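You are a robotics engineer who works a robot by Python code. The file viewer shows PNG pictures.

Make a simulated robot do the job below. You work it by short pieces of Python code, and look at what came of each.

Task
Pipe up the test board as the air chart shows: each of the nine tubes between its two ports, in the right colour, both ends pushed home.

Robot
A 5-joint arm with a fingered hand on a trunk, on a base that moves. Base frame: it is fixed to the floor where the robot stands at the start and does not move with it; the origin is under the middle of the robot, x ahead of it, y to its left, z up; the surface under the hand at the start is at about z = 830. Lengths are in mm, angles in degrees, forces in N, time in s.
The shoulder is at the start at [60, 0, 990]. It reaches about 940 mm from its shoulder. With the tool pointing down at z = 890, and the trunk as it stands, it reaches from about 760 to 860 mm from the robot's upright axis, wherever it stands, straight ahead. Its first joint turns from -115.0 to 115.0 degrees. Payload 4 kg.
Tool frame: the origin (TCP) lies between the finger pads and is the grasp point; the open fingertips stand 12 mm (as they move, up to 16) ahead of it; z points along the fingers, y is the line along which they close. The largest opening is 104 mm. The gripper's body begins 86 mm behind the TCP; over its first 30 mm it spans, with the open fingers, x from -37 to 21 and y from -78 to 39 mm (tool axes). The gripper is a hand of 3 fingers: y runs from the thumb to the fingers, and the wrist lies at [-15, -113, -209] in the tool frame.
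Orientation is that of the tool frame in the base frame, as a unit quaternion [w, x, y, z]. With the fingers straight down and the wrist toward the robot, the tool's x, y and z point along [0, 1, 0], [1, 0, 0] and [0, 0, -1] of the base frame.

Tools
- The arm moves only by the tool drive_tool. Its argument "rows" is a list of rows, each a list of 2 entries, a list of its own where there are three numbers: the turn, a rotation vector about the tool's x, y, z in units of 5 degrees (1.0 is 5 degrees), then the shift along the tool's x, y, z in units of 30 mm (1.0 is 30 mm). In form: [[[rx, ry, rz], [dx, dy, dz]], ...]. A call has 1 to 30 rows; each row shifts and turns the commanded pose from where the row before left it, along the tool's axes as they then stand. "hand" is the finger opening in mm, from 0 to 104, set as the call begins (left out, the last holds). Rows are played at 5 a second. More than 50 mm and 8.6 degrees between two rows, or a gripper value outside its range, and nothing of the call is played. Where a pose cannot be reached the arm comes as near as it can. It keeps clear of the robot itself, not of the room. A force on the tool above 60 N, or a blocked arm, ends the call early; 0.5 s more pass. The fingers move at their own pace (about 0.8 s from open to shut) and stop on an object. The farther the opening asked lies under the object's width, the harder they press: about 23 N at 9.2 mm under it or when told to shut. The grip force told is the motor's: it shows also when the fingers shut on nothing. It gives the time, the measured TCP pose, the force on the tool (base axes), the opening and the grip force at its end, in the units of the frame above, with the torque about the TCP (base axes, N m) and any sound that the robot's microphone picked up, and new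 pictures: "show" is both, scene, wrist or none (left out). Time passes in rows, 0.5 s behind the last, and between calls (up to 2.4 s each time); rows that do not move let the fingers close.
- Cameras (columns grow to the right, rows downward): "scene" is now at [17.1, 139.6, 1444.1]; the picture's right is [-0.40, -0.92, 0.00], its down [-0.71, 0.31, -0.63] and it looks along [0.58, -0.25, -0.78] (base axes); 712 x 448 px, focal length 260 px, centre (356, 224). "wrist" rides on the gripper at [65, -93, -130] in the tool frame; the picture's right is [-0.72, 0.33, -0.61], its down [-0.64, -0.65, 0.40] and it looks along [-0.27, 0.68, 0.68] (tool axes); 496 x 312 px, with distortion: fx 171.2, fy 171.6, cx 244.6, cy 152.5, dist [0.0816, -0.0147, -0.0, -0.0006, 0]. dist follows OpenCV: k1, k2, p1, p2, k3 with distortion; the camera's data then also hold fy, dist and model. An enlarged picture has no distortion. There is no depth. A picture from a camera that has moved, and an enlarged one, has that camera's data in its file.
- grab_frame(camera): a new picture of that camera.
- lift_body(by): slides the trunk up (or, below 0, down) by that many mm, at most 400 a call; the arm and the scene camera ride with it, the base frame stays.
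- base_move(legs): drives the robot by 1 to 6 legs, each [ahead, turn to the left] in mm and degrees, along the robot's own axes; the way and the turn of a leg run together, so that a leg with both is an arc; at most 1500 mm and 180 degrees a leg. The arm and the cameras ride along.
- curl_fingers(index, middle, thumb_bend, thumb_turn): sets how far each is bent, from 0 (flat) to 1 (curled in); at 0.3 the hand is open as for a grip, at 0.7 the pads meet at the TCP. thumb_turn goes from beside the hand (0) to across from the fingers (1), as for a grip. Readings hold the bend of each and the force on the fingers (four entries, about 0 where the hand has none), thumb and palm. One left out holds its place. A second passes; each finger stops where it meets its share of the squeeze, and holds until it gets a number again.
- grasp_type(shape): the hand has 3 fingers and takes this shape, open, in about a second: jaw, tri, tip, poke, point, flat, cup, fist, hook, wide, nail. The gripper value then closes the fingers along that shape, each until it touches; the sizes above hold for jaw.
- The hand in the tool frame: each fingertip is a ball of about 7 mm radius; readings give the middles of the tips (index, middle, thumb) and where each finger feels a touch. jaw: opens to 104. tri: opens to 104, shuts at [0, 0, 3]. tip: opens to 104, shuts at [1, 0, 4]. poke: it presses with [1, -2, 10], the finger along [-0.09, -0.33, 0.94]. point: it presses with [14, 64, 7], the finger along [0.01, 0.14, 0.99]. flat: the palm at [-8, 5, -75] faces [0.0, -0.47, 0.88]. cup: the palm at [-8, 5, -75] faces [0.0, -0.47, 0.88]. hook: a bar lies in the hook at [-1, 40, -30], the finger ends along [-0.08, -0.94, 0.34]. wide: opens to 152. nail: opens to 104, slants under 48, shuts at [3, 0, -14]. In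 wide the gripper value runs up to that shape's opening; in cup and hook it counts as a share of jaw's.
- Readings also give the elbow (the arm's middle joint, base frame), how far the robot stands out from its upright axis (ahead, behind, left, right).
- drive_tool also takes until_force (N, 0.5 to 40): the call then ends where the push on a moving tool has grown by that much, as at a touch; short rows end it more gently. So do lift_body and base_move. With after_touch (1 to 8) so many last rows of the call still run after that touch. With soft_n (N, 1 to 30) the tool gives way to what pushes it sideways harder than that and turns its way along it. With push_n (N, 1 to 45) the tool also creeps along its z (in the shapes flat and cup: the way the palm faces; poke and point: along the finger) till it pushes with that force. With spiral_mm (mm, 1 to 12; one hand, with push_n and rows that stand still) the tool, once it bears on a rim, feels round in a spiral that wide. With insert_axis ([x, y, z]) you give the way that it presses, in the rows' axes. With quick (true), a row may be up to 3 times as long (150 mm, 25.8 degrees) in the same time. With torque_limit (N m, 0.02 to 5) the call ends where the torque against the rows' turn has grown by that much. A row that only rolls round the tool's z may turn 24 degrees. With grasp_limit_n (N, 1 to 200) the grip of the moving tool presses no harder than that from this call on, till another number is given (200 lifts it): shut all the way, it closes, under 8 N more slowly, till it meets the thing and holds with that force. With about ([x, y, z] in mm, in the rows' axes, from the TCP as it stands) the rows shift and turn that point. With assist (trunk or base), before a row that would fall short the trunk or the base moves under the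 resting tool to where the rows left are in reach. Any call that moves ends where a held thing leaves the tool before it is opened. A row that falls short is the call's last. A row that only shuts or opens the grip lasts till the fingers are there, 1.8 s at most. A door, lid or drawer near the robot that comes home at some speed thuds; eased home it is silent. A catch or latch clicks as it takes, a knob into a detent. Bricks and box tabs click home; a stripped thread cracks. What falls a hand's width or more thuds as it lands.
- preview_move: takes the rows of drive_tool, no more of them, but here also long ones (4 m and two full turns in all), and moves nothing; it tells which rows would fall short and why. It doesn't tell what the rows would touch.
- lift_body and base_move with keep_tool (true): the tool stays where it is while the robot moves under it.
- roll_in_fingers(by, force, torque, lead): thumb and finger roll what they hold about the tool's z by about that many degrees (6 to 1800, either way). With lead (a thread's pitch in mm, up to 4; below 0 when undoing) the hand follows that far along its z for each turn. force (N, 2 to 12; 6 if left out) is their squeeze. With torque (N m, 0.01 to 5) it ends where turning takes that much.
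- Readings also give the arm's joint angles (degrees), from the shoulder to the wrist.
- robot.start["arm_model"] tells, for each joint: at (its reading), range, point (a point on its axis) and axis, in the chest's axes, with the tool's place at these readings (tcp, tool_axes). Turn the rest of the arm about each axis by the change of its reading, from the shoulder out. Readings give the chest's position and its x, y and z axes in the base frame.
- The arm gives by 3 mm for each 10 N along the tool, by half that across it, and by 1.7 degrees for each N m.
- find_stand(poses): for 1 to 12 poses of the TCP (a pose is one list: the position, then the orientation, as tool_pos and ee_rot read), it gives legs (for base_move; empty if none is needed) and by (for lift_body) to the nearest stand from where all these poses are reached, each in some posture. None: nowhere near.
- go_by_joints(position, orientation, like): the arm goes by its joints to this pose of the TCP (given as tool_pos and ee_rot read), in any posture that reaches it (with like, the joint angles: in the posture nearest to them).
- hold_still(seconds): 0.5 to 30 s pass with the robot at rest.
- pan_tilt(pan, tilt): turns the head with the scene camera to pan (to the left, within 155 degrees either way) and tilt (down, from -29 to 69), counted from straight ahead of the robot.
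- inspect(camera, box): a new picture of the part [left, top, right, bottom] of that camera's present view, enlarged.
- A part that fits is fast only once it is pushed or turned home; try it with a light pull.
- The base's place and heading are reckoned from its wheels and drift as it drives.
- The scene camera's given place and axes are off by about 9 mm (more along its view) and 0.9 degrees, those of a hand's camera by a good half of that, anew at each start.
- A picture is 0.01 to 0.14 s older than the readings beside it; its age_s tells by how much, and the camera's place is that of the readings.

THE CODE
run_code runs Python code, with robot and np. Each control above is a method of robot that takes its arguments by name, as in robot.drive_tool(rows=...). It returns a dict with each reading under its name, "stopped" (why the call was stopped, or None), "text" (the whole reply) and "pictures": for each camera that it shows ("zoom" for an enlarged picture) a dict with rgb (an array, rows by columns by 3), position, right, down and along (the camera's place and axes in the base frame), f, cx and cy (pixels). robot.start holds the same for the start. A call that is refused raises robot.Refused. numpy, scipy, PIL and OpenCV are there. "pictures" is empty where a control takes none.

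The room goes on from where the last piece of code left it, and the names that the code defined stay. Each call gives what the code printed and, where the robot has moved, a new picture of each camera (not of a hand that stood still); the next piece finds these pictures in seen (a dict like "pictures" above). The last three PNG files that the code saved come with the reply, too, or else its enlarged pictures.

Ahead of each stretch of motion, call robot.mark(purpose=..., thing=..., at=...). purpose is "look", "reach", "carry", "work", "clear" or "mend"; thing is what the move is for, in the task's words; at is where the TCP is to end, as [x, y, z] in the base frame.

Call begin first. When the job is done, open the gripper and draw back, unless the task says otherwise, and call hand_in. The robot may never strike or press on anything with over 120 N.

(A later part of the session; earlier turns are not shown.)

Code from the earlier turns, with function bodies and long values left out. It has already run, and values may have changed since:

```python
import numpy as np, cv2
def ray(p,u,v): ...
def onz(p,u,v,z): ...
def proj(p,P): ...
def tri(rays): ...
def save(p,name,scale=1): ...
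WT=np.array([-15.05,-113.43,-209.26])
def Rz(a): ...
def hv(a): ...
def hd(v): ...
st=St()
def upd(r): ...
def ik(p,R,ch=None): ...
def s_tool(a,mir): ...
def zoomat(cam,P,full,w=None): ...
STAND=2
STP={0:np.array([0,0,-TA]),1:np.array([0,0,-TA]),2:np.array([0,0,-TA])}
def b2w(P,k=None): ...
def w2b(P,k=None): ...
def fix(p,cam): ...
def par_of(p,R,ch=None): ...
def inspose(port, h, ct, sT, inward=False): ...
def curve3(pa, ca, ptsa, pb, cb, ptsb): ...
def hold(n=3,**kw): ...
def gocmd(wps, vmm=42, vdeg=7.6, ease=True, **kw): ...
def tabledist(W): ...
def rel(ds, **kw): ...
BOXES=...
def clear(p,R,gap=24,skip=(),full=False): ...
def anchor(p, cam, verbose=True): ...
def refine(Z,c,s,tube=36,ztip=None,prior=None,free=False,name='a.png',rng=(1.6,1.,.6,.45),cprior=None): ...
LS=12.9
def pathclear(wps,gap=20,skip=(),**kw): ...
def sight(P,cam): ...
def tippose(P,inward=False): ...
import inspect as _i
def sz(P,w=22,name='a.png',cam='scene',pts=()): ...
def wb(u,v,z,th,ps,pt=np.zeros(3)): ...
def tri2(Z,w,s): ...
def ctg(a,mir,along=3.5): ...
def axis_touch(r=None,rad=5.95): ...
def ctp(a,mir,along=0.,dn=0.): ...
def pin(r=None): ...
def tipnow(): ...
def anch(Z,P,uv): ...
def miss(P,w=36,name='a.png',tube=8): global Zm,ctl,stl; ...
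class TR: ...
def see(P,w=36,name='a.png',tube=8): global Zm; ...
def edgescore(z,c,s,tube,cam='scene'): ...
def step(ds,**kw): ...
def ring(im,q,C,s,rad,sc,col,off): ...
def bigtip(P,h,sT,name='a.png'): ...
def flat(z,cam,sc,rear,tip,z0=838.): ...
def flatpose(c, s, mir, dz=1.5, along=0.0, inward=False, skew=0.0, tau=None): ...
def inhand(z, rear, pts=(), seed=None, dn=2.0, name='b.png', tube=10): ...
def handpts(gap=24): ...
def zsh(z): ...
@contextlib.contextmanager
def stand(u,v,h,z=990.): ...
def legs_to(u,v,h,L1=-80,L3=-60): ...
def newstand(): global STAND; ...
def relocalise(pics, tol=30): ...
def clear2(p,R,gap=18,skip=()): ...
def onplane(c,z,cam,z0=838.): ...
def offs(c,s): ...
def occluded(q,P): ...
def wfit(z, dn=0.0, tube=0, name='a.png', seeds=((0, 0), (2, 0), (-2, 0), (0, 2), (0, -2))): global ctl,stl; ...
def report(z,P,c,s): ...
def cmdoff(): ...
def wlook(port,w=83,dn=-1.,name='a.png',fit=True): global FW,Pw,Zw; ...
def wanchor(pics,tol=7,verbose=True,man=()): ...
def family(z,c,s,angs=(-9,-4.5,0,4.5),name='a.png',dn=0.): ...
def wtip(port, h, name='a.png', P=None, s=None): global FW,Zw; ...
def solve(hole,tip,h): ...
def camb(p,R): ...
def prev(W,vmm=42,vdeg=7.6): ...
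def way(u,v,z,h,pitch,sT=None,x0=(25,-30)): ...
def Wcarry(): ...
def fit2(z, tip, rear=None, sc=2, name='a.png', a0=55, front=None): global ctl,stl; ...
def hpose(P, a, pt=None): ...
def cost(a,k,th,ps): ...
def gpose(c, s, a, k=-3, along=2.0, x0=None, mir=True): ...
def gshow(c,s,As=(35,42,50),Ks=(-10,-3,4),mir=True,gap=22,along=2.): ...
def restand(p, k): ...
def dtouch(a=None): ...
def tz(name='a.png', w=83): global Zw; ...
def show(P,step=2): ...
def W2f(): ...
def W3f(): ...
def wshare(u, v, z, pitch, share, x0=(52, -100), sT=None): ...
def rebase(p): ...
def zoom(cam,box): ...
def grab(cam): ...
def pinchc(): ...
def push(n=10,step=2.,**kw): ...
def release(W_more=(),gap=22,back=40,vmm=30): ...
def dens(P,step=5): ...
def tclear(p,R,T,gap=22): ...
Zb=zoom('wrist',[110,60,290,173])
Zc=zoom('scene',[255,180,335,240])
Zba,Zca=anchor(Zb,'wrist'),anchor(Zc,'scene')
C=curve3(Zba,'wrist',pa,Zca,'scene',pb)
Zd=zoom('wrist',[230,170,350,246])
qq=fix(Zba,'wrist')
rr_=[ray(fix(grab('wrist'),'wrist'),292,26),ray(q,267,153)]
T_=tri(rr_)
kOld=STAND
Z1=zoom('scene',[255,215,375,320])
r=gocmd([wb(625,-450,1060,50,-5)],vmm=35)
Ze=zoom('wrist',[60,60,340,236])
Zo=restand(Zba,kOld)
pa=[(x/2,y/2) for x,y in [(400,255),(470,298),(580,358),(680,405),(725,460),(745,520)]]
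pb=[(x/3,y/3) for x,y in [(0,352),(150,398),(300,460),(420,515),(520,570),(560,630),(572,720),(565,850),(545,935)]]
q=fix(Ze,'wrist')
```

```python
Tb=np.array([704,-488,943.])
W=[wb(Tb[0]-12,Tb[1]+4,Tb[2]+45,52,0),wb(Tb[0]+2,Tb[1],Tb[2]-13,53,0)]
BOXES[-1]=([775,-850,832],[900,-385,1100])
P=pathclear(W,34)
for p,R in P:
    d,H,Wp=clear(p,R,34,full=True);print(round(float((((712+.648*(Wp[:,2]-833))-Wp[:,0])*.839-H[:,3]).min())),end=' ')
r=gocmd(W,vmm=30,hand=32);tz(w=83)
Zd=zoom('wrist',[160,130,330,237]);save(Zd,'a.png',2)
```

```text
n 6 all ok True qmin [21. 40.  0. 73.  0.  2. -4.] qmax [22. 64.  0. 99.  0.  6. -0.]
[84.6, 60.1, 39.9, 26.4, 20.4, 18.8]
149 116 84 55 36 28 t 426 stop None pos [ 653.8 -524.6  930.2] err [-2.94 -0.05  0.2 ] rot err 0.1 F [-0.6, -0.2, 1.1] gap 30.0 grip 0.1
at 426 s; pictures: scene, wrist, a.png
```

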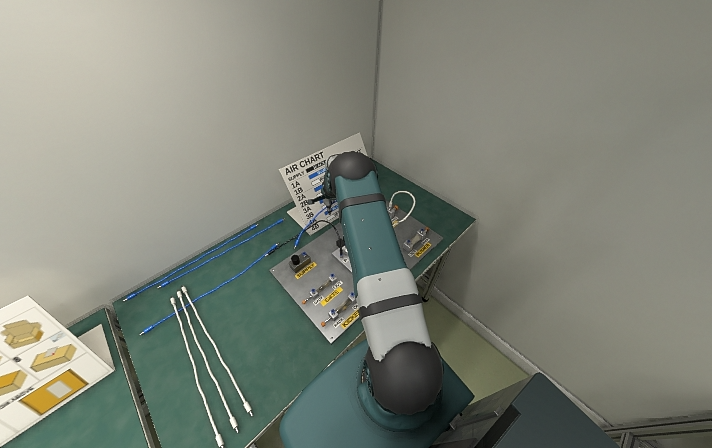

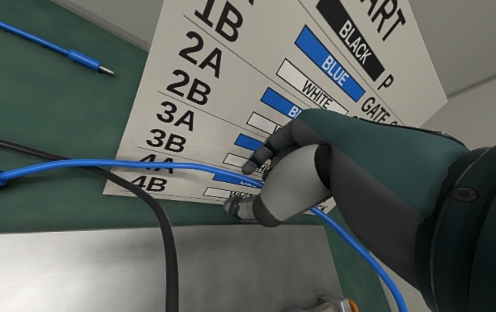

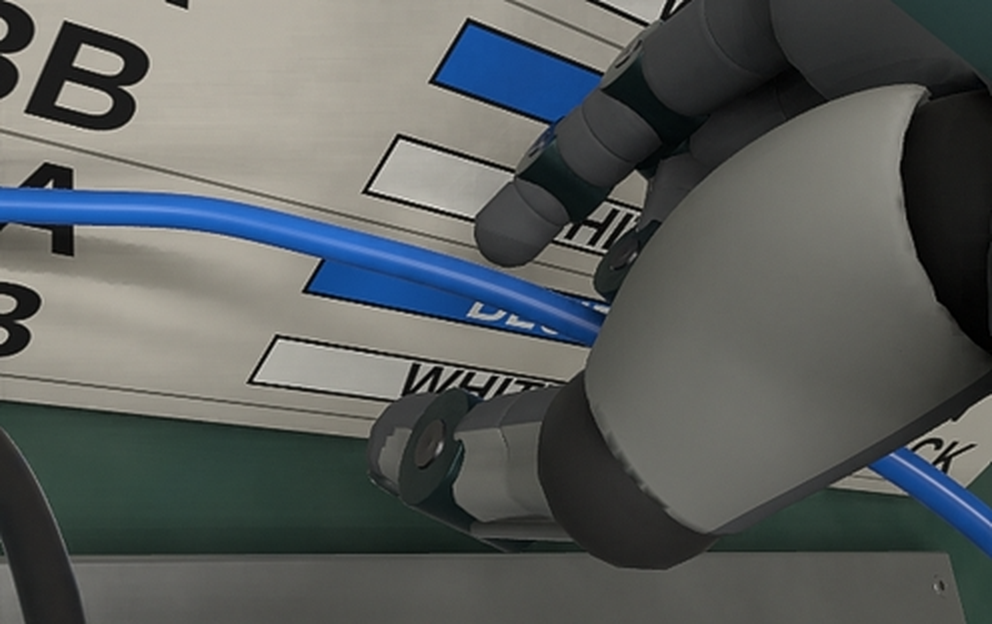

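```python
r=hold(1,hand=0,grasp_limit_n=6)
W=[wb(680,-492,1010,56,-8),wb(610,-490,1105,68,-32),wb(520,-500,1130,85,-65),wb(425,-525,1095,103,-100),wb(350,-545,990,118,-125),wb(325,-548,930,124,-135)]
P=pathclear(W,4,vmm=32,vdeg=6.5)
robot.mark(purpose='carry',thing='blue tube 4A - JAW OUT, free end to the front edge where it can be pinched',at=W[-1][:3].round(1).tolist())
r=gocmd(W[:4],vmm=32,vdeg=6.5)
Zd=zoom('scene',[300,150,460,300]);save(Zd,'a.png',2)
```

```text
t 427 None gap 0.0 grip 6.2 [0.0, 0.0, 0.0, 0.0, 0.0, 0.0] [[1.6, 5.0, 3.8], [-8.5, -4.0, -47.1], [-0.5, -6.7, 2.7]] None [0.04, -0.05, 0.0]
n 25 all ok True qmin [  21.   37.    0.   75.    0.    7. -135.] qmax [46. 63.  0. 84.  0. 74. -1.]
[29.4, 37.0, 45.4, 55.8, 70.6, 88.1, 105.8, 122.9, 139.8, 155.9, 170.2, 185.1, 197.3, 189.8, 181.0, 171.4, 161.6, 152.5, 137.6, 122.1, 110.7, 101.0, 92.5, 82.1, 76.3]
t 431 stop None pos [ 370.5 -538.2 1094.8] err [-3.08 -1.49 -0.2 ] rot err 0.3 F [0.0, 0.3, -0.4] gap 0.0 grip 5.8
at 431 s; pictures: scene, wrist, a.png
```

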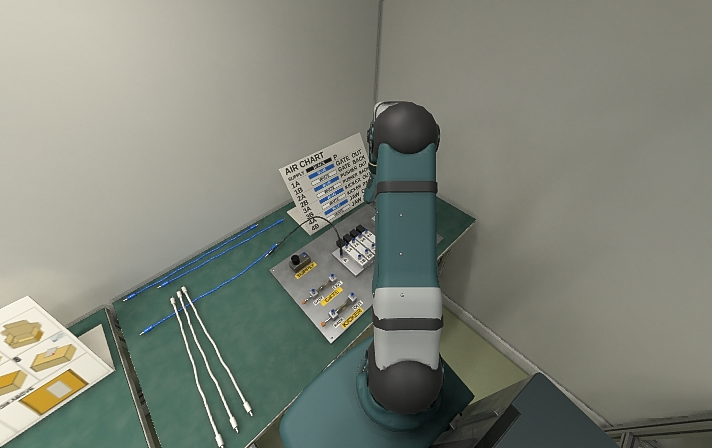

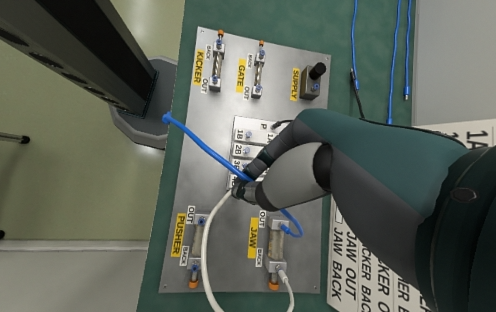

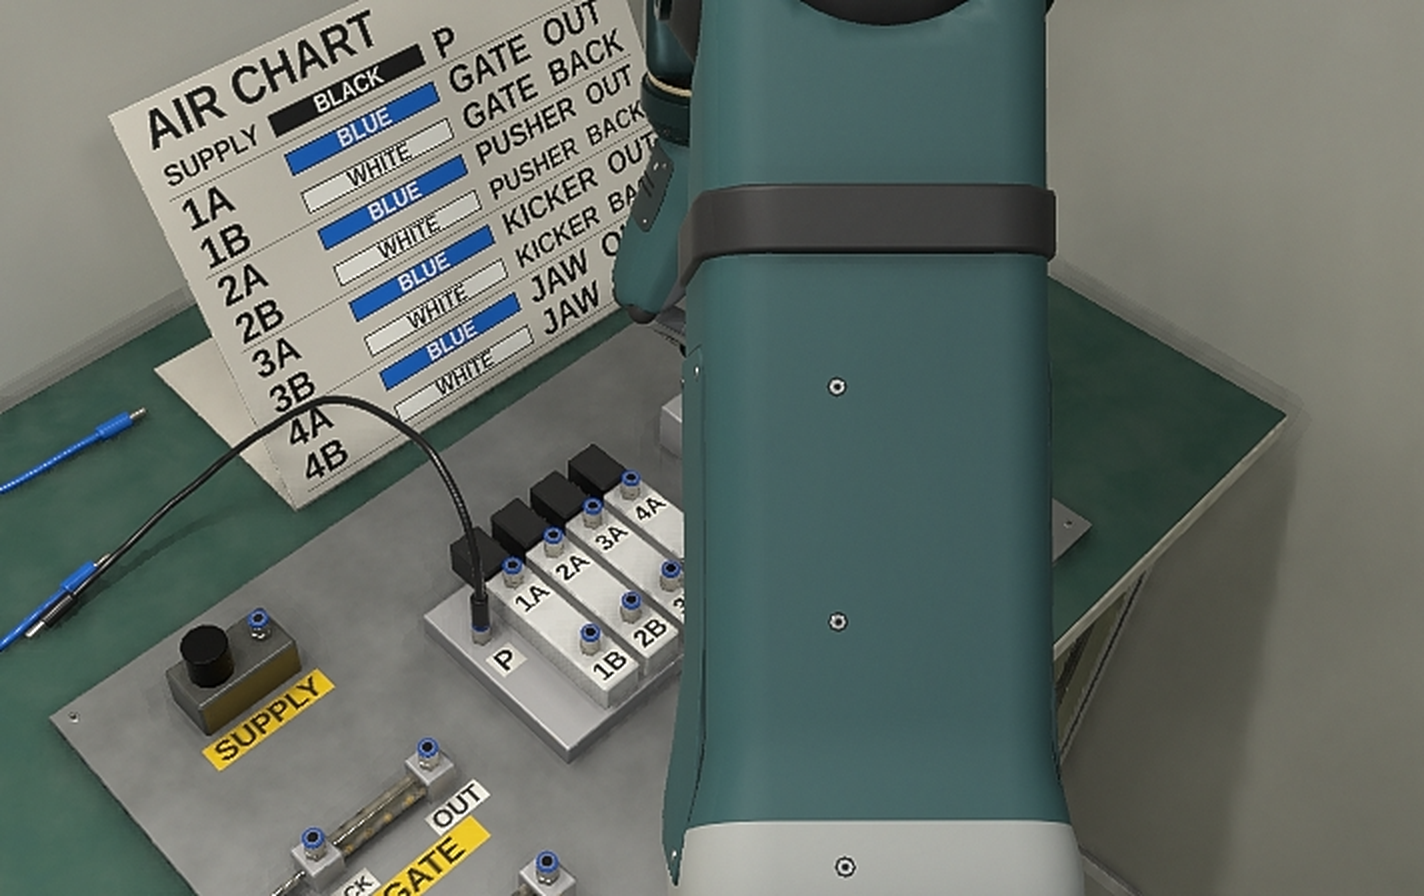

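```python
W=[wb(345,-545,1040,114,-118),wb(312,-550,965,122,-133),wb(305,-552,895,126,-140)]
P=pathclear(W,4,vmm=30,vdeg=6.5)
r=gocmd(W,vmm=30,vdeg=6.5)
Zd=zoom('wrist',[100,90,340,241]);save(Zd,'a.png',2)
```

```text
n 10 all ok True qmin [  37.   41.    0.   74.    0.   69. -140.] qmax [  49.   68.    0.   86.    0.   74. -103.]
[151.7, 146.4, 142.3, 137.0, 129.4, 116.8, 99.9, 73.6, 51.9, 41.7]
t 436 stop None pos [ 247.8 -554.7  896.9] err [-3.87 -1.64  1.9 ] rot err 0.3 F [3.8, -1.7, 0.4] gap 0.0 grip 5.8
at 436 s; pictures: scene, wrist, a.png
```

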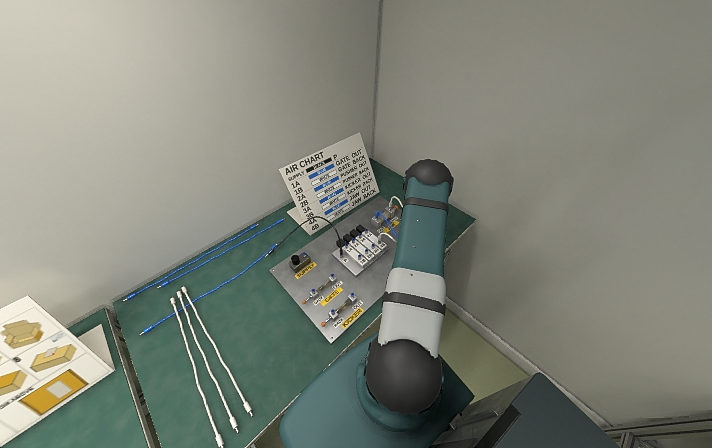

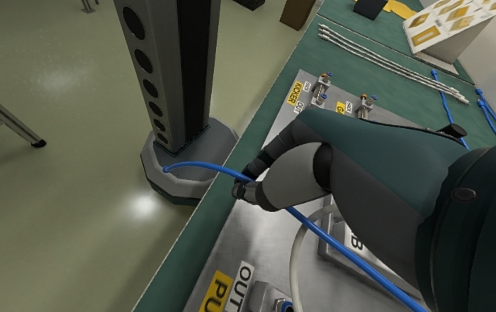

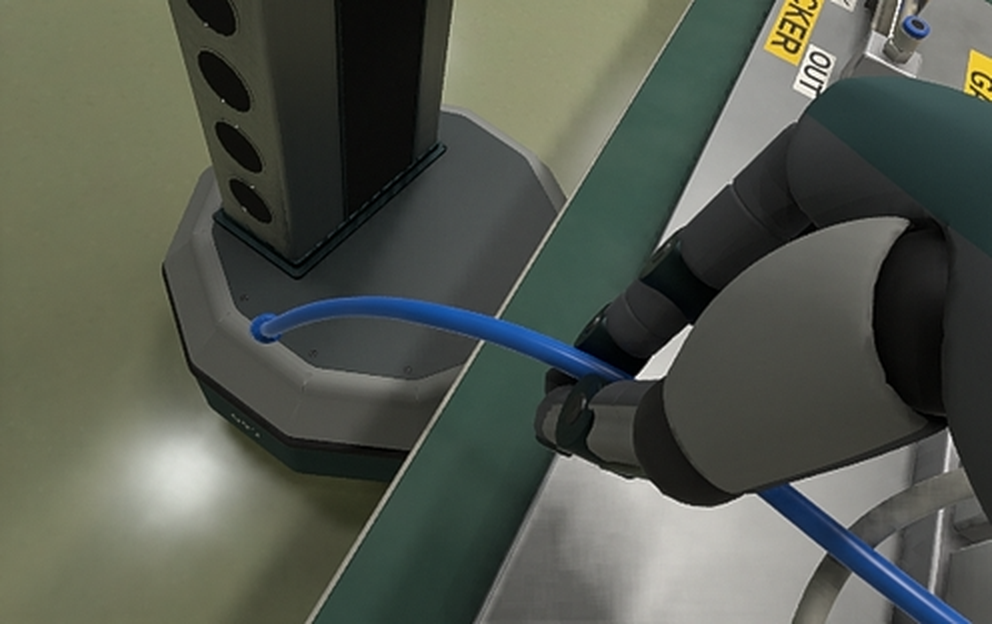

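```python
th,ps=par_of(st.p,st.R);r=rel([[1,0,0],[0,0,0],[0,0,0]],hand=28,grasp_limit_n=12)
r=gocmd([np.r_[st.p-st.R[:,2]*25,th,ps],wb(255,-530,930,110,-125)],vmm=25)
FW=grab('wrist');Zd=zoom('wrist',[100,90,340,241]);save(Zd,'a.png',2)
```

```text
t 438 None pos [ 250.6 -553.2  895.2] F [0.9, 0.0, 0.0] [-0.44, 0.24, 0.04] fing [0.0, 0.0, 0.1, 0.1, 0.0, 0.0] []
t 440 stop None pos [ 203.7 -526.8  930.8] err [-0.09 -0.05  0.8 ] rot err 0.4 F [0.1, 0.4, -0.5] gap 29.1 grip 0.2
at 440 s; pictures: scene, wrist, a.png
```

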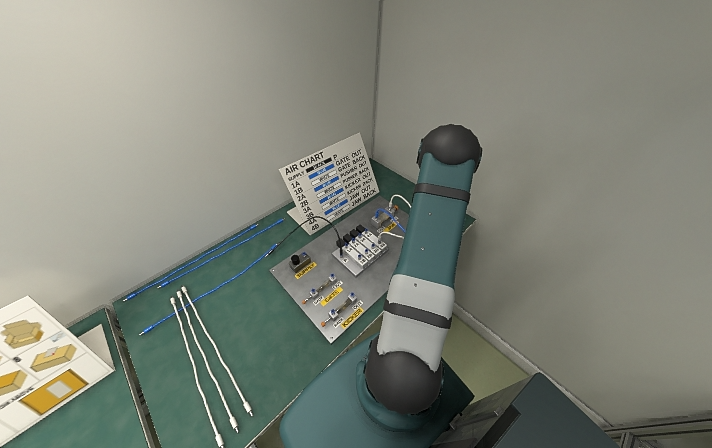

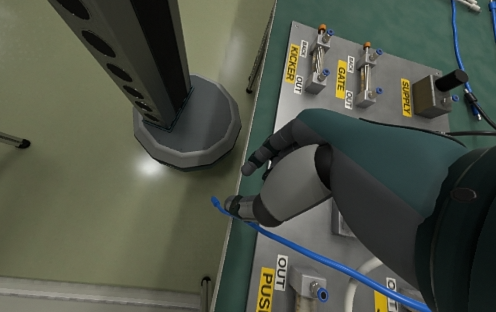

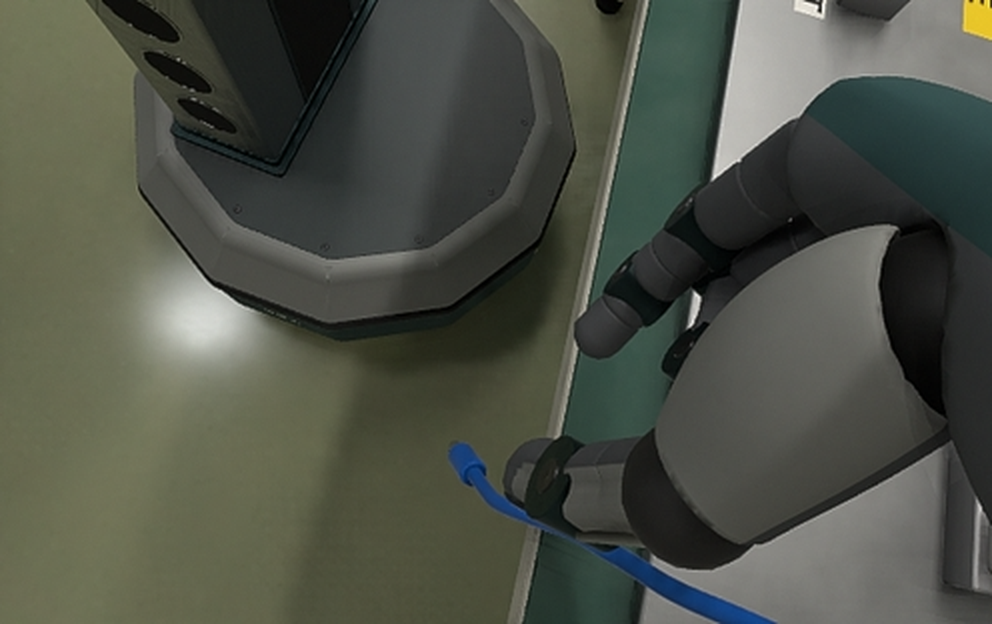

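```python
Zw=zoom('wrist',[180,180,263,232]);im=cv2.resize(Zw['rgb'][60:220,130:384],None,fx=4,fy=4,interpolation=cv2.INTER_CUBIC);save(dict(rgb=(255*(im/255.)**.6).astype(np.uint8)),'a.png',1)
q=fix(Zw,'wrist');o,d=ray(fix(FW,'wrist'),216,202);print(b2w(o),[b2w(o+d*t).round().tolist() for t in (300,340,380)])
P_=o+d*340;SF=grab('scene');print(proj(fix(SF,'scene'),P_))
```

```text
[ 224.83 -551.   1103.48] [[238.0, -552.0, 804.0], [240.0, -553.0, 764.0], [242.0, -553.0, 724.0]]
[419.72 290.86]
at 440 s; pictures: a.png
```

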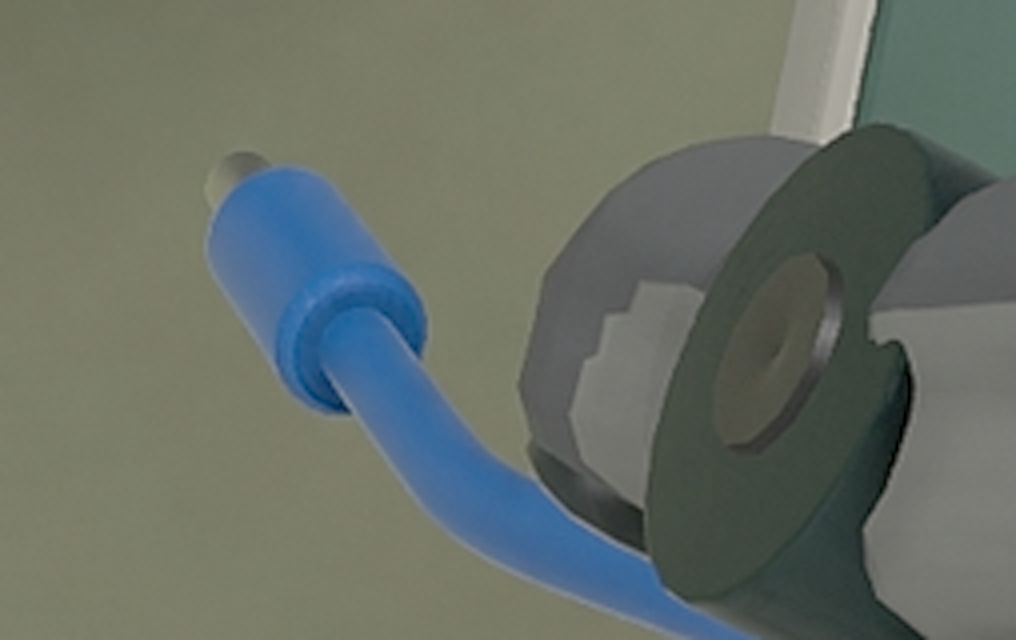

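```python
q=fix(Zw,'wrist');f=lambda u,v:(130+u/4,60+v/4)
o,d=ray(q,*f(352,340));A=o+d*337;o,d=ray(q,*f(240,188));B=o+d*374;s=(B-A)/np.linalg.norm(B-A);c=A+LS*s
c,s,kv=refine({'wrist':Zw},c,s,tube=8,rng=(1.,.6,.45),name='b.png');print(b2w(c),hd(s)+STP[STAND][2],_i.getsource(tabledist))
for (u,v) in ((-190,-400),(-190,-480),(-190,-560)):
  with stand(u,v,0,1259):
    print('stand',u,v)
    for a,k in ((38,-3),(45,-3),(45,-10),(52,-3)):
        for p,R,x in gpose(c,s,a,k,2.,x0=(40,-40)):
            qq,_,ok=ik(p,R);print('  a',a,'k',k,ok,x.round(),qq.round(),clear2(p,R,22))
    p,R=inspose('4A',-13,ctp(42,True,2),s_tool(42,True));print('  4A',ik(p,R)[2],camb(p,R).round(),b2w(p+R@WT).round(),clear2(p,R,12,('4A',)))
```

```text
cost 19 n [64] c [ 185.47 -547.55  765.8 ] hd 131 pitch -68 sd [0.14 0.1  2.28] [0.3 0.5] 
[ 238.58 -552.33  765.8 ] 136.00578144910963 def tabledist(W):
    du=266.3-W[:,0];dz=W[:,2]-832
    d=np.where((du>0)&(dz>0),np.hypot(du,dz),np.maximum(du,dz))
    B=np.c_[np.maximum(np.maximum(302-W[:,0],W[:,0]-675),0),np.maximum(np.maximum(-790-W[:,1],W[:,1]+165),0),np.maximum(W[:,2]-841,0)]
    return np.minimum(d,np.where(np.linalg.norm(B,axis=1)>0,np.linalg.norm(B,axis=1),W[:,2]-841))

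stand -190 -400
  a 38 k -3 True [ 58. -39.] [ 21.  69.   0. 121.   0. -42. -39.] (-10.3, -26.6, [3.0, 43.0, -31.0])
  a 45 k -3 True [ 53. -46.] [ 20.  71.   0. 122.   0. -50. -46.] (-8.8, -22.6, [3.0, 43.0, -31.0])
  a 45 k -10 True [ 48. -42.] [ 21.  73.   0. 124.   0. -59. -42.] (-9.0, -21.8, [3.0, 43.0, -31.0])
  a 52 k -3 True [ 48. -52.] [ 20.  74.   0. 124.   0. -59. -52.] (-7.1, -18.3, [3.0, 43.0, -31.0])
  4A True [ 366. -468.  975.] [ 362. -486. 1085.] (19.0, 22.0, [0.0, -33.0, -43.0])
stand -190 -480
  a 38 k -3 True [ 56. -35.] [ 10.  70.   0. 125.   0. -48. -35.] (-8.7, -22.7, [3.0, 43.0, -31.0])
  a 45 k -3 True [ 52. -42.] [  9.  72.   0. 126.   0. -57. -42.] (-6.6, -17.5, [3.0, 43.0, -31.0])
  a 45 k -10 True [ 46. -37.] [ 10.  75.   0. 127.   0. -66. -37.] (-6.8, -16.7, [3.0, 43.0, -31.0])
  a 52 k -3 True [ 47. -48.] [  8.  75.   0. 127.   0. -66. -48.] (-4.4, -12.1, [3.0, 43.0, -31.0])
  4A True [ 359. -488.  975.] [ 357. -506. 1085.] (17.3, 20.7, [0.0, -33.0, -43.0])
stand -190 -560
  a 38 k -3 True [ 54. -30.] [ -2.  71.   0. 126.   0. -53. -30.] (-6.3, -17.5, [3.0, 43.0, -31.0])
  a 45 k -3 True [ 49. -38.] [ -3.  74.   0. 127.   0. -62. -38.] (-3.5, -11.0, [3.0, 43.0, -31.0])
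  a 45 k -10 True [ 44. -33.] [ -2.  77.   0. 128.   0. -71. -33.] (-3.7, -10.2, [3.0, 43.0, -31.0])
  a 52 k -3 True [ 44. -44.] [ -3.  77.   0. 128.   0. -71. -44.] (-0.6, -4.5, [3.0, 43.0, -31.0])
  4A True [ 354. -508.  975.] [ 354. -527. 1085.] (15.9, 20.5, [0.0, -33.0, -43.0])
at 440 s; pictures: b.png
```

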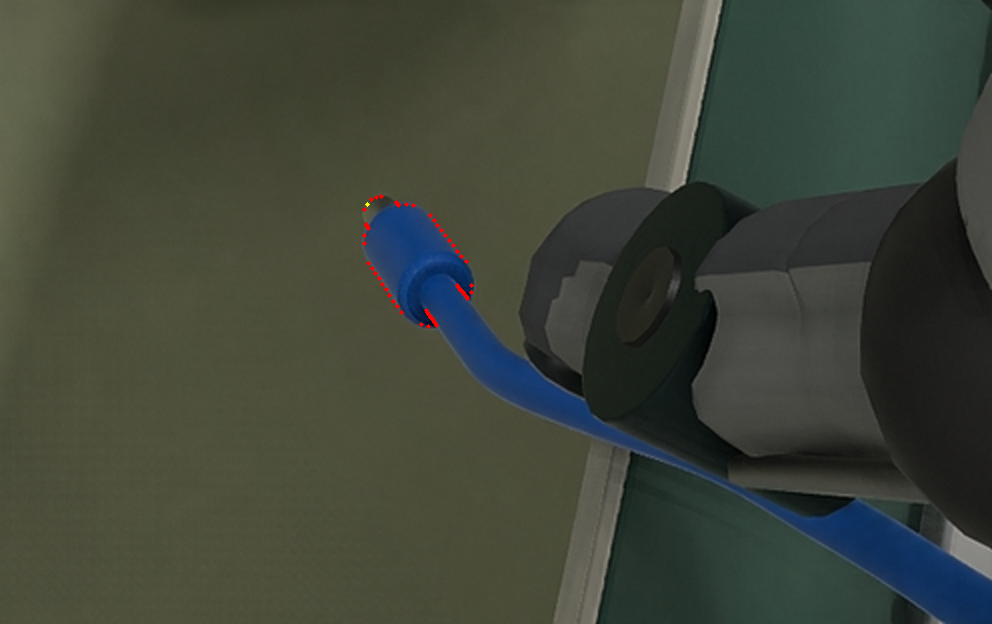

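```python
def tabledist(W):
    def box(lo,hi):
        lo=np.array(lo,float);hi=np.array(hi,float);e=np.maximum(lo-W,W-hi);return np.where((e<0).all(1),e.max(1),np.linalg.norm(np.maximum(e,0),axis=1))
    return np.minimum(np.minimum(box([266.3,-990,806],[1000,300,832]),box([290,-990,600],[1000,300,832])),box([302,-790,820],[675,-165,841]))
WHT=dens([[455,-538,927],[452,-545,950],[440,-575,985],[430,-620,1012],[435,-680,1030],[480,-720,1020],[530,-720,975],[551,-711,925]])
for (u,v) in ((-190,-330),(-190,-420),(-190,-520)):
  with stand(u,v,0,1259):
    print('stand',u,v)
    for a,k in ((50,-10),(56,-3),(56,-10),(62,-3),(62,-10),(68,-3)):
        for p,R,x in gpose(c,s,a,k,1.,x0=(40,-40)):
            qq,_,ok=ik(p,R);p2,R2=inspose('4A',-13,ctp(a,True,2),s_tool(a,True))
            print('  a',a,'k',k,ok,x.round(),qq[[0,1,3,5]].round(),clear2(p,R,20),'| 4A',clear2(p2,R2,12,('4A',)),tclear(p2,R2,WHT,12))
```

```text
stand -190 -330
  a 50 k -10 True [ 45. -49.] [ 29.  74. 119. -58.] (15.3, -15.3, [5.0, 37.0, -64.0]) | 4A (18.4, 19.0, [0.0, -33.0, -43.0]) (18, [0.0, -36.0, -51.0])
  a 56 k -3 True [ 46. -59.] [ 28.  74. 119. -58.] (16.7, -13.0, [-11.0, 33.0, -64.0]) | 4A (17.1, 15.3, [0.0, -33.0, -43.0]) (16, [0.0, -36.0, -51.0])
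  a 56 k -10 True [ 41. -54.] [ 28.  77. 120. -65.] (16.3, -11.9, [5.0, 38.0, -56.0]) | 4A (17.1, 15.3, [0.0, -33.0, -43.0]) (16, [0.0, -36.0, -51.0])
  a 62 k -3 True [ 42. -63.] [ 28.  77. 120. -65.] (17.8, -8.5, [-11.0, 31.0, -48.0]) | 4A (15.9, 11.4, [0.0, -36.0, -51.0]) (13, [0.0, -36.0, -51.0])
  a 62 k -10 True [ 37. -58.] [ 28.  80. 119. -72.] (17.3, -8.5, [5.0, 38.0, -56.0]) | 4A (15.9, 11.4, [0.0, -36.0, -51.0]) (13, [0.0, -36.0, -51.0])
  a 68 k -3 True [ 37. -67.] [ 27.  80. 119. -73.] (18.8, -4.6, [-11.0, 31.0, -48.0]) | 4A (14.8, 7.8, [0.0, -36.0, -51.0]) (11, [0.0, -36.0, -51.0])
stand -190 -420
  a 50 k -10 True [ 44. -45.] [ 17.  76. 125. -67.] (17.4, -10.8, [4.0, 40.0, -47.0]) | 4A (16.6, 16.2, [0.0, -33.0, -43.0]) (13, [0.0, -36.0, -51.0])
  a 56 k -3 True [ 45. -54.] [ 17.  76. 125. -66.] (19.3, -6.4, [-10.0, 31.0, -40.0]) | 4A (15.3, 11.7, [0.0, -36.0, -51.0]) (9, [0.0, -36.0, -51.0])
  a 56 k -10 True [ 40. -50.] [ 17.  79. 125. -74.] (18.8, -7.0, [4.0, 40.0, -47.0]) | 4A (15.3, 11.7, [0.0, -36.0, -51.0]) (9, [0.0, -36.0, -51.0])
  a 62 k -3 True [ 40. -59.] [ 16.  79. 125. -74.] (20.8, -2.1, [-10.0, 31.0, -40.0]) | 4A (14.2, 6.7, [0.0, -36.0, -51.0]) (7, [0.0, -36.0, -51.0])
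  a 62 k -10 True [ 36. -54.] [ 17.  82. 124. -81.] (20.2, -2.0, [4.0, 40.0, -47.0]) | 4A (14.2, 6.7, [0.0, -36.0, -51.0]) (7, [0.0, -36.0, -51.0])
  a 68 k -3 True [ 36. -63.] [ 16.  83. 124. -81.] (22.2, 2.4, [-10.0, 31.0, -40.0]) | 4A (13.1, 1.9, [0.0, -36.0, -51.0]) (4, [0.0, -36.0, -51.0])
stand -190 -520
  a 50 k -10 True [ 42. -40.] [  3.  79. 127. -74.] (21.0, -5.2, [4.0, 41.0, -39.0]) | 4A (14.8, 14.8, [0.0, -33.0, -43.0]) (6, [0.0, -35.0, -58.0])
  a 56 k -3 True [ 42. -49.] [  2.  79. 127. -74.] (23.5, 0.9, [-10.0, 30.0, -32.0]) | 4A (13.7, 9.8, [0.0, -36.0, -51.0]) (2, [0.0, -35.0, -58.0])
  a 56 k -10 True [ 37. -45.] [  3.  82. 127. -81.] (21.9, 0.2, [4.0, 41.0, -39.0]) | 4A (13.7, 9.8, [0.0, -36.0, -51.0]) (2, [0.0, -35.0, -58.0])
  a 62 k -3 True [ 38. -54.] [  2.  82. 127. -81.] (25.5, 5.2, [-10.0, 30.0, -32.0]) | 4A (12.6, 4.4, [0.0, -36.0, -51.0]) (-1, [0.0, -35.0, -58.0])
  a 62 k -10 True [ 33. -49.] [  2.  85. 126. -88.] (22.4, 4.5, [3.0, 42.0, -31.0]) | 4A (12.6, 4.4, [0.0, -36.0, -51.0]) (-1, [0.0, -35.0, -58.0])
  a 68 k -3 True [ 33. -58.] [  1.  86. 125. -89.] (26.3, 9.7, [-10.0, 30.0, -32.0]) | 4A (11.7, -1.1, [0.0, -36.0, -51.0]) (-4, [0.0, -35.0, -58.0])
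at 440 s; pictures: none, as the robot has not moved
```

```python
cb,sbh=b2w(c),Rz(STP[STAND][2])@s
LG=legs_to(-190,-535,0,-110,-60);print(LG)
x,y,h=st.base;pos=np.array([x,y]);loc=Rz(-h)@(w2b(np.array([250,-520,1000.]))-[x,y,0])
for L,t in LG:
    for i in range(4):
        pos=pos+L/4*hv(h+t/8)[:2];h+=t/4;print(b2w(np.r_[pos,0]).round()[:2],round(h+STP[STAND][2]),b2w(np.r_[pos,0]+Rz(h)@loc).round()[:2],end=' | ')
robot.mark(purpose='reach',thing='blue tube 4A - JAW OUT, free plug',at=c.round(1).tolist())
r=gocmd([wb(250,-520,1000,75,-88)],hand=22)
r=upd(robot.base_move(legs=LG));print(r['stopped'],r['clock'],st.base);newstand()
```

```text
[[-110.0, 82.40743628173333], [-311.2959647218416, 0.0], [-60.0, -74.24993754807187]]
[  -4. -148.] 12 [ 339. -417.] | [ -29. -158.] 33 [ 387. -290.] | [ -49. -177.] 54 [ 387. -154.] | [ -61. -202.] 74 [339. -27.] | [ -83. -277.] 74 [ 317. -102.] | [-104. -352.] 74 [ 296. -177.] | [-125. -427.] 74 [ 275. -251.] | [-146. -502.] 74 [ 254. -326.] | [-152. -515.] 56 [ 283. -476.] | [-163. -526.] 37 [ 262. -628.] | [-176. -533.] 19 [ 194. -765.] | [-191. -535.] 0 [  87. -873.] | t 442 stop None pos [ 199.3 -514.3 1001.1] err [-0.39  2.05  1.1 ] rot err 0.2 F [0.7, 0.7, -1.0] gap 21.2 grip 0.0
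None 450.9 [-227.3 -491.2   -4.4]
at 451 s; pictures: scene, wrist
```

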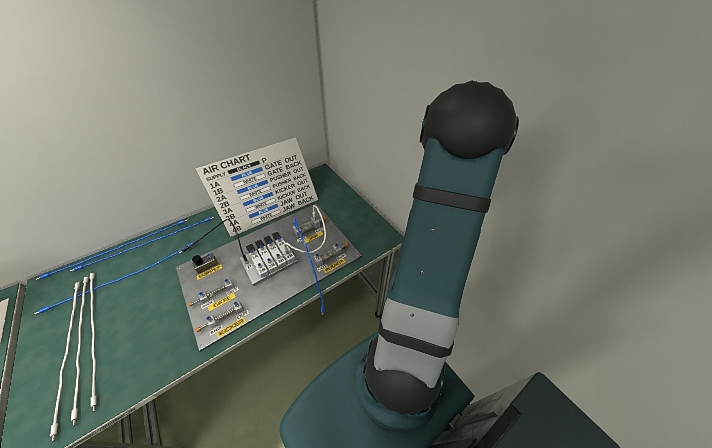

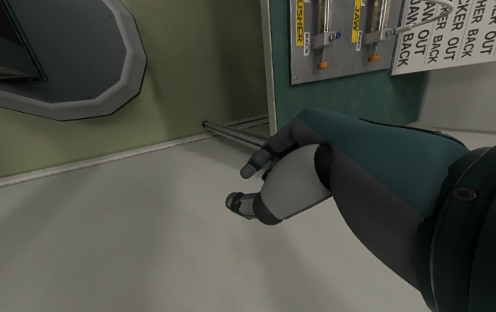

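```python
Zold=Zw;kOld=STAND-1
Z1=zoom('scene',[185,245,305,325]);Z2=zoom('scene',[235,205,355,281]);relocalise([(Z1,'scene'),(Z2,'scene')])
c=w2b(cb);s=Rz(-STP[STAND][2])@sbh
Zs=zoomat('scene',c,fix(grab('scene'),'scene'),60)
c,s,kv=refine({'wrist':restand(Zold,kOld),'scene':Zs},c,s,tube=8,rng=(3,2,1.2,.8,.5),name='a.png');print(b2w(c),hd(s)+STP[STAND][2])
save(Z2,'b.png',2)
gshow(c,s,As=(54,58,62),Ks=(-8,-3),gap=20,along=1.)
```

```text
[('KB', np.float64(0.2)), ('KO', np.float64(0.1)), ('GB', np.float64(0.3)), ('GO', np.float64(0.1)), ('1B', np.float64(0.1)), ('2B', np.float64(0.0)), ('3B', np.float64(0.1)), ('SUP', np.float64(0.3)), ('1A', np.float64(0.1)), ('2A', np.float64(0.1)), ('1B', np.float64(0.0)), ('2B', np.float64(0.0)), ('PO', np.float64(0.4)), ('3B', np.float64(0.1)), ('1A', np.float64(0.1)), ('2A', np.float64(0.1)), ('PB', np.float64(0.7)), ('3A', np.float64(0.1)), ('4A', np.float64(0.1))] [ -3.13 -24.98   4.68] base at [-189.56 -533.1     0.  ] hd 0.3
cost 38 n [46, 65] c [ 199.76 -547.    754.81] hd 132 pitch -67 sd [0.12 0.08 0.31] [0.2 0.3] 
[ 240.63 -553.84  754.81] 136.99637266128616
a 54 k -8 th,ps [ 41. -44.] True [  1.  81. 125. -76.] ypitch 3 zpitch -58 (20.7, 1.3, [-11.0, 31.0, -48.0])
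a 54 k -3 th,ps [ 44. -47.] True [  1.  79. 125. -70.] ypitch -2 zpitch -58 (21.1, -0.3, [-11.0, 31.0, -48.0])
a 54 k -3 th,ps [172. 102.] False [  9. 120.  12. 130.] ypitch 5 zpitch -13 (18.7, -134.0, [68.0, -100.0, -137.0])
a 58 k -8 th,ps [ 38. -47.] True [  1.  84. 125. -81.] ypitch 4 zpitch -54 (22.1, 4.7, [-10.0, 31.0, -40.0])
a 58 k -3 th,ps [ 41. -51.] True [  1.  81. 125. -76.] ypitch -1 zpitch -54 (22.6, 3.9, [-11.0, 31.0, -48.0])
a 62 k -8 th,ps [ 34. -50.] True [  1.  86. 124. -86.] ypitch 5 zpitch -50 (23.5, 8.0, [-10.0, 31.0, -40.0])
a 62 k -3 th,ps [ 38. -54.] True [  1.  84. 125. -81.] ypitch 0 zpitch -51 (23.9, 8.1, [-11.0, 31.0, -48.0])
at 451 s; pictures: a.png, b.png
```

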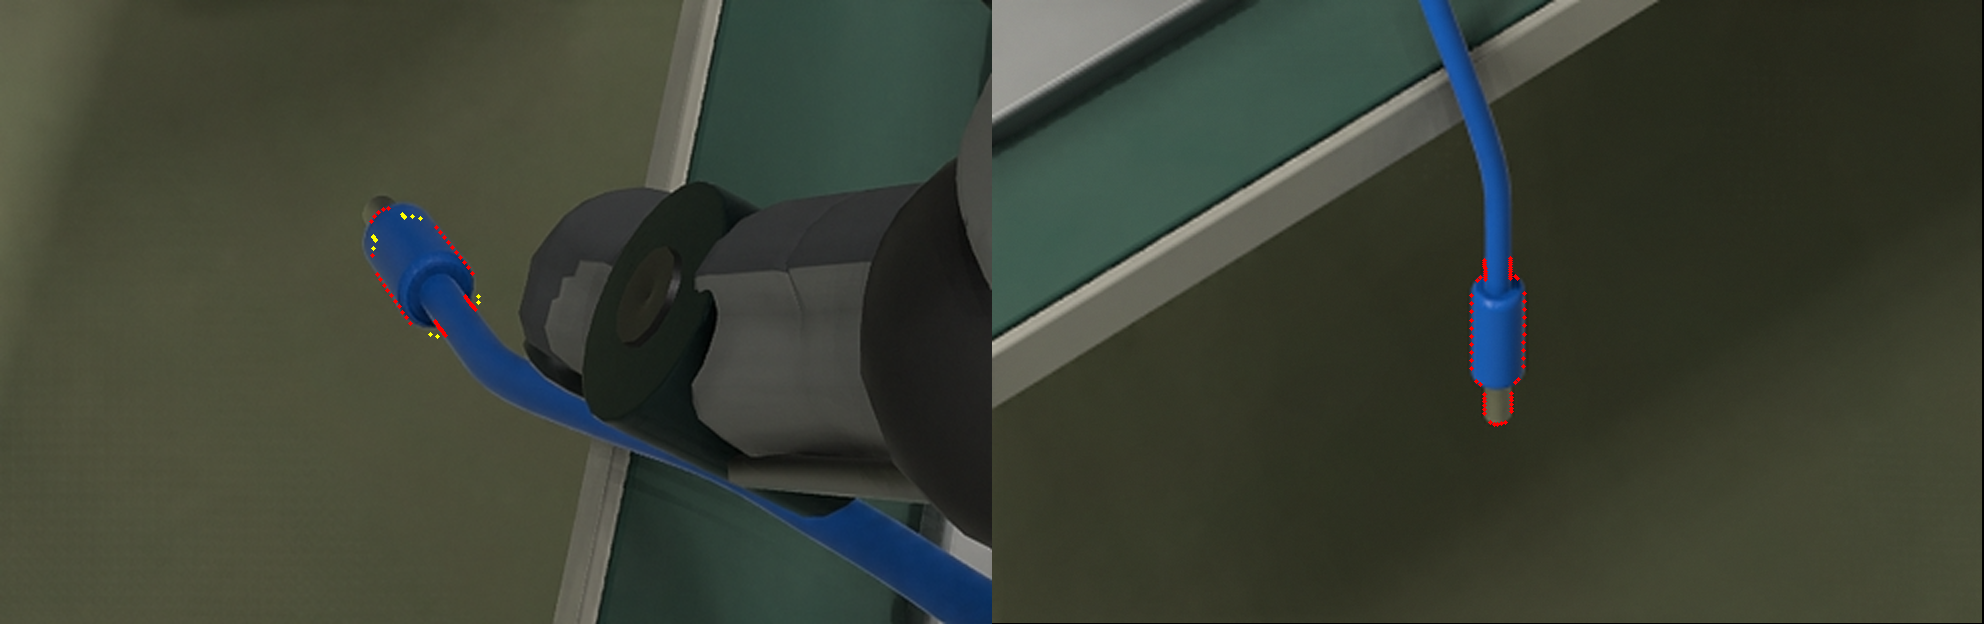

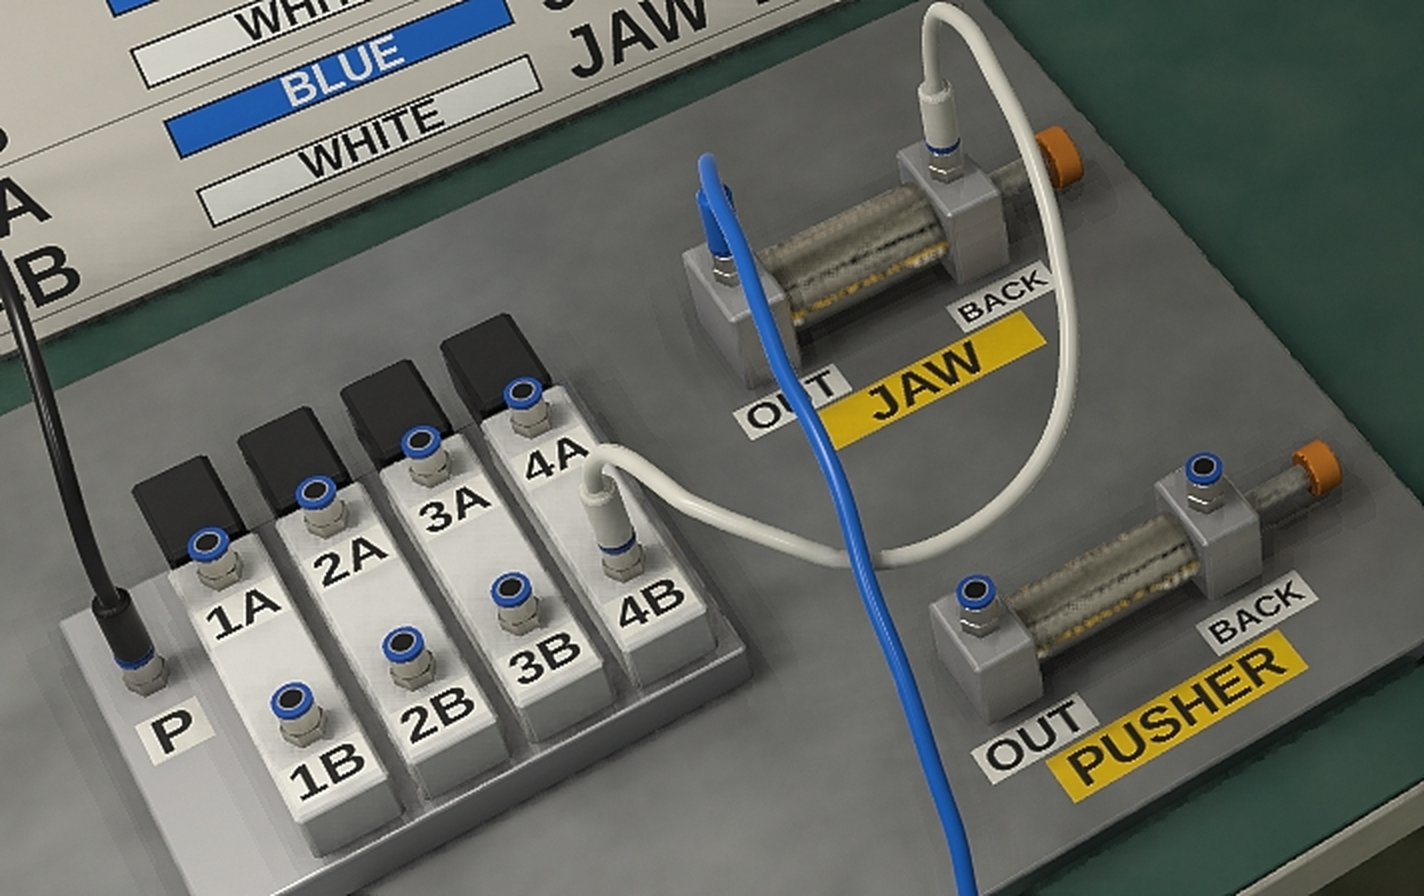

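```python
import time, inspect as _i
fs=robot.grab_frame(camera='scene')['pictures']['scene'];fw=robot.grab_frame(camera='wrist')['pictures']['wrist']
from PIL import Image
Image.fromarray(fs['rgb']).resize((1424,896),Image.LANCZOS).save('a.png')
Image.fromarray(fw['rgb']).resize((992,624),Image.LANCZOS).save('b.png')
z=zoom('scene',[150,100,500,320]);Image.fromarray(z['rgb']).resize((1424,896),Image.LANCZOS).save('c.png')
print(st.p,st.q,b2w(st.p),c,s,b2w(c))
```

```text
[  21.8 -846.  1000.5] [ 52.5  26.4   0.  131.6   0.    6.9 -87.9] [  87.68 -866.38 1000.5 ] [ 199.76 -547.    754.81] [-0.26  0.29 -0.92] [ 240.63 -553.84  754.81]
at 451 s; pictures: a.png, b.png, c.png
```

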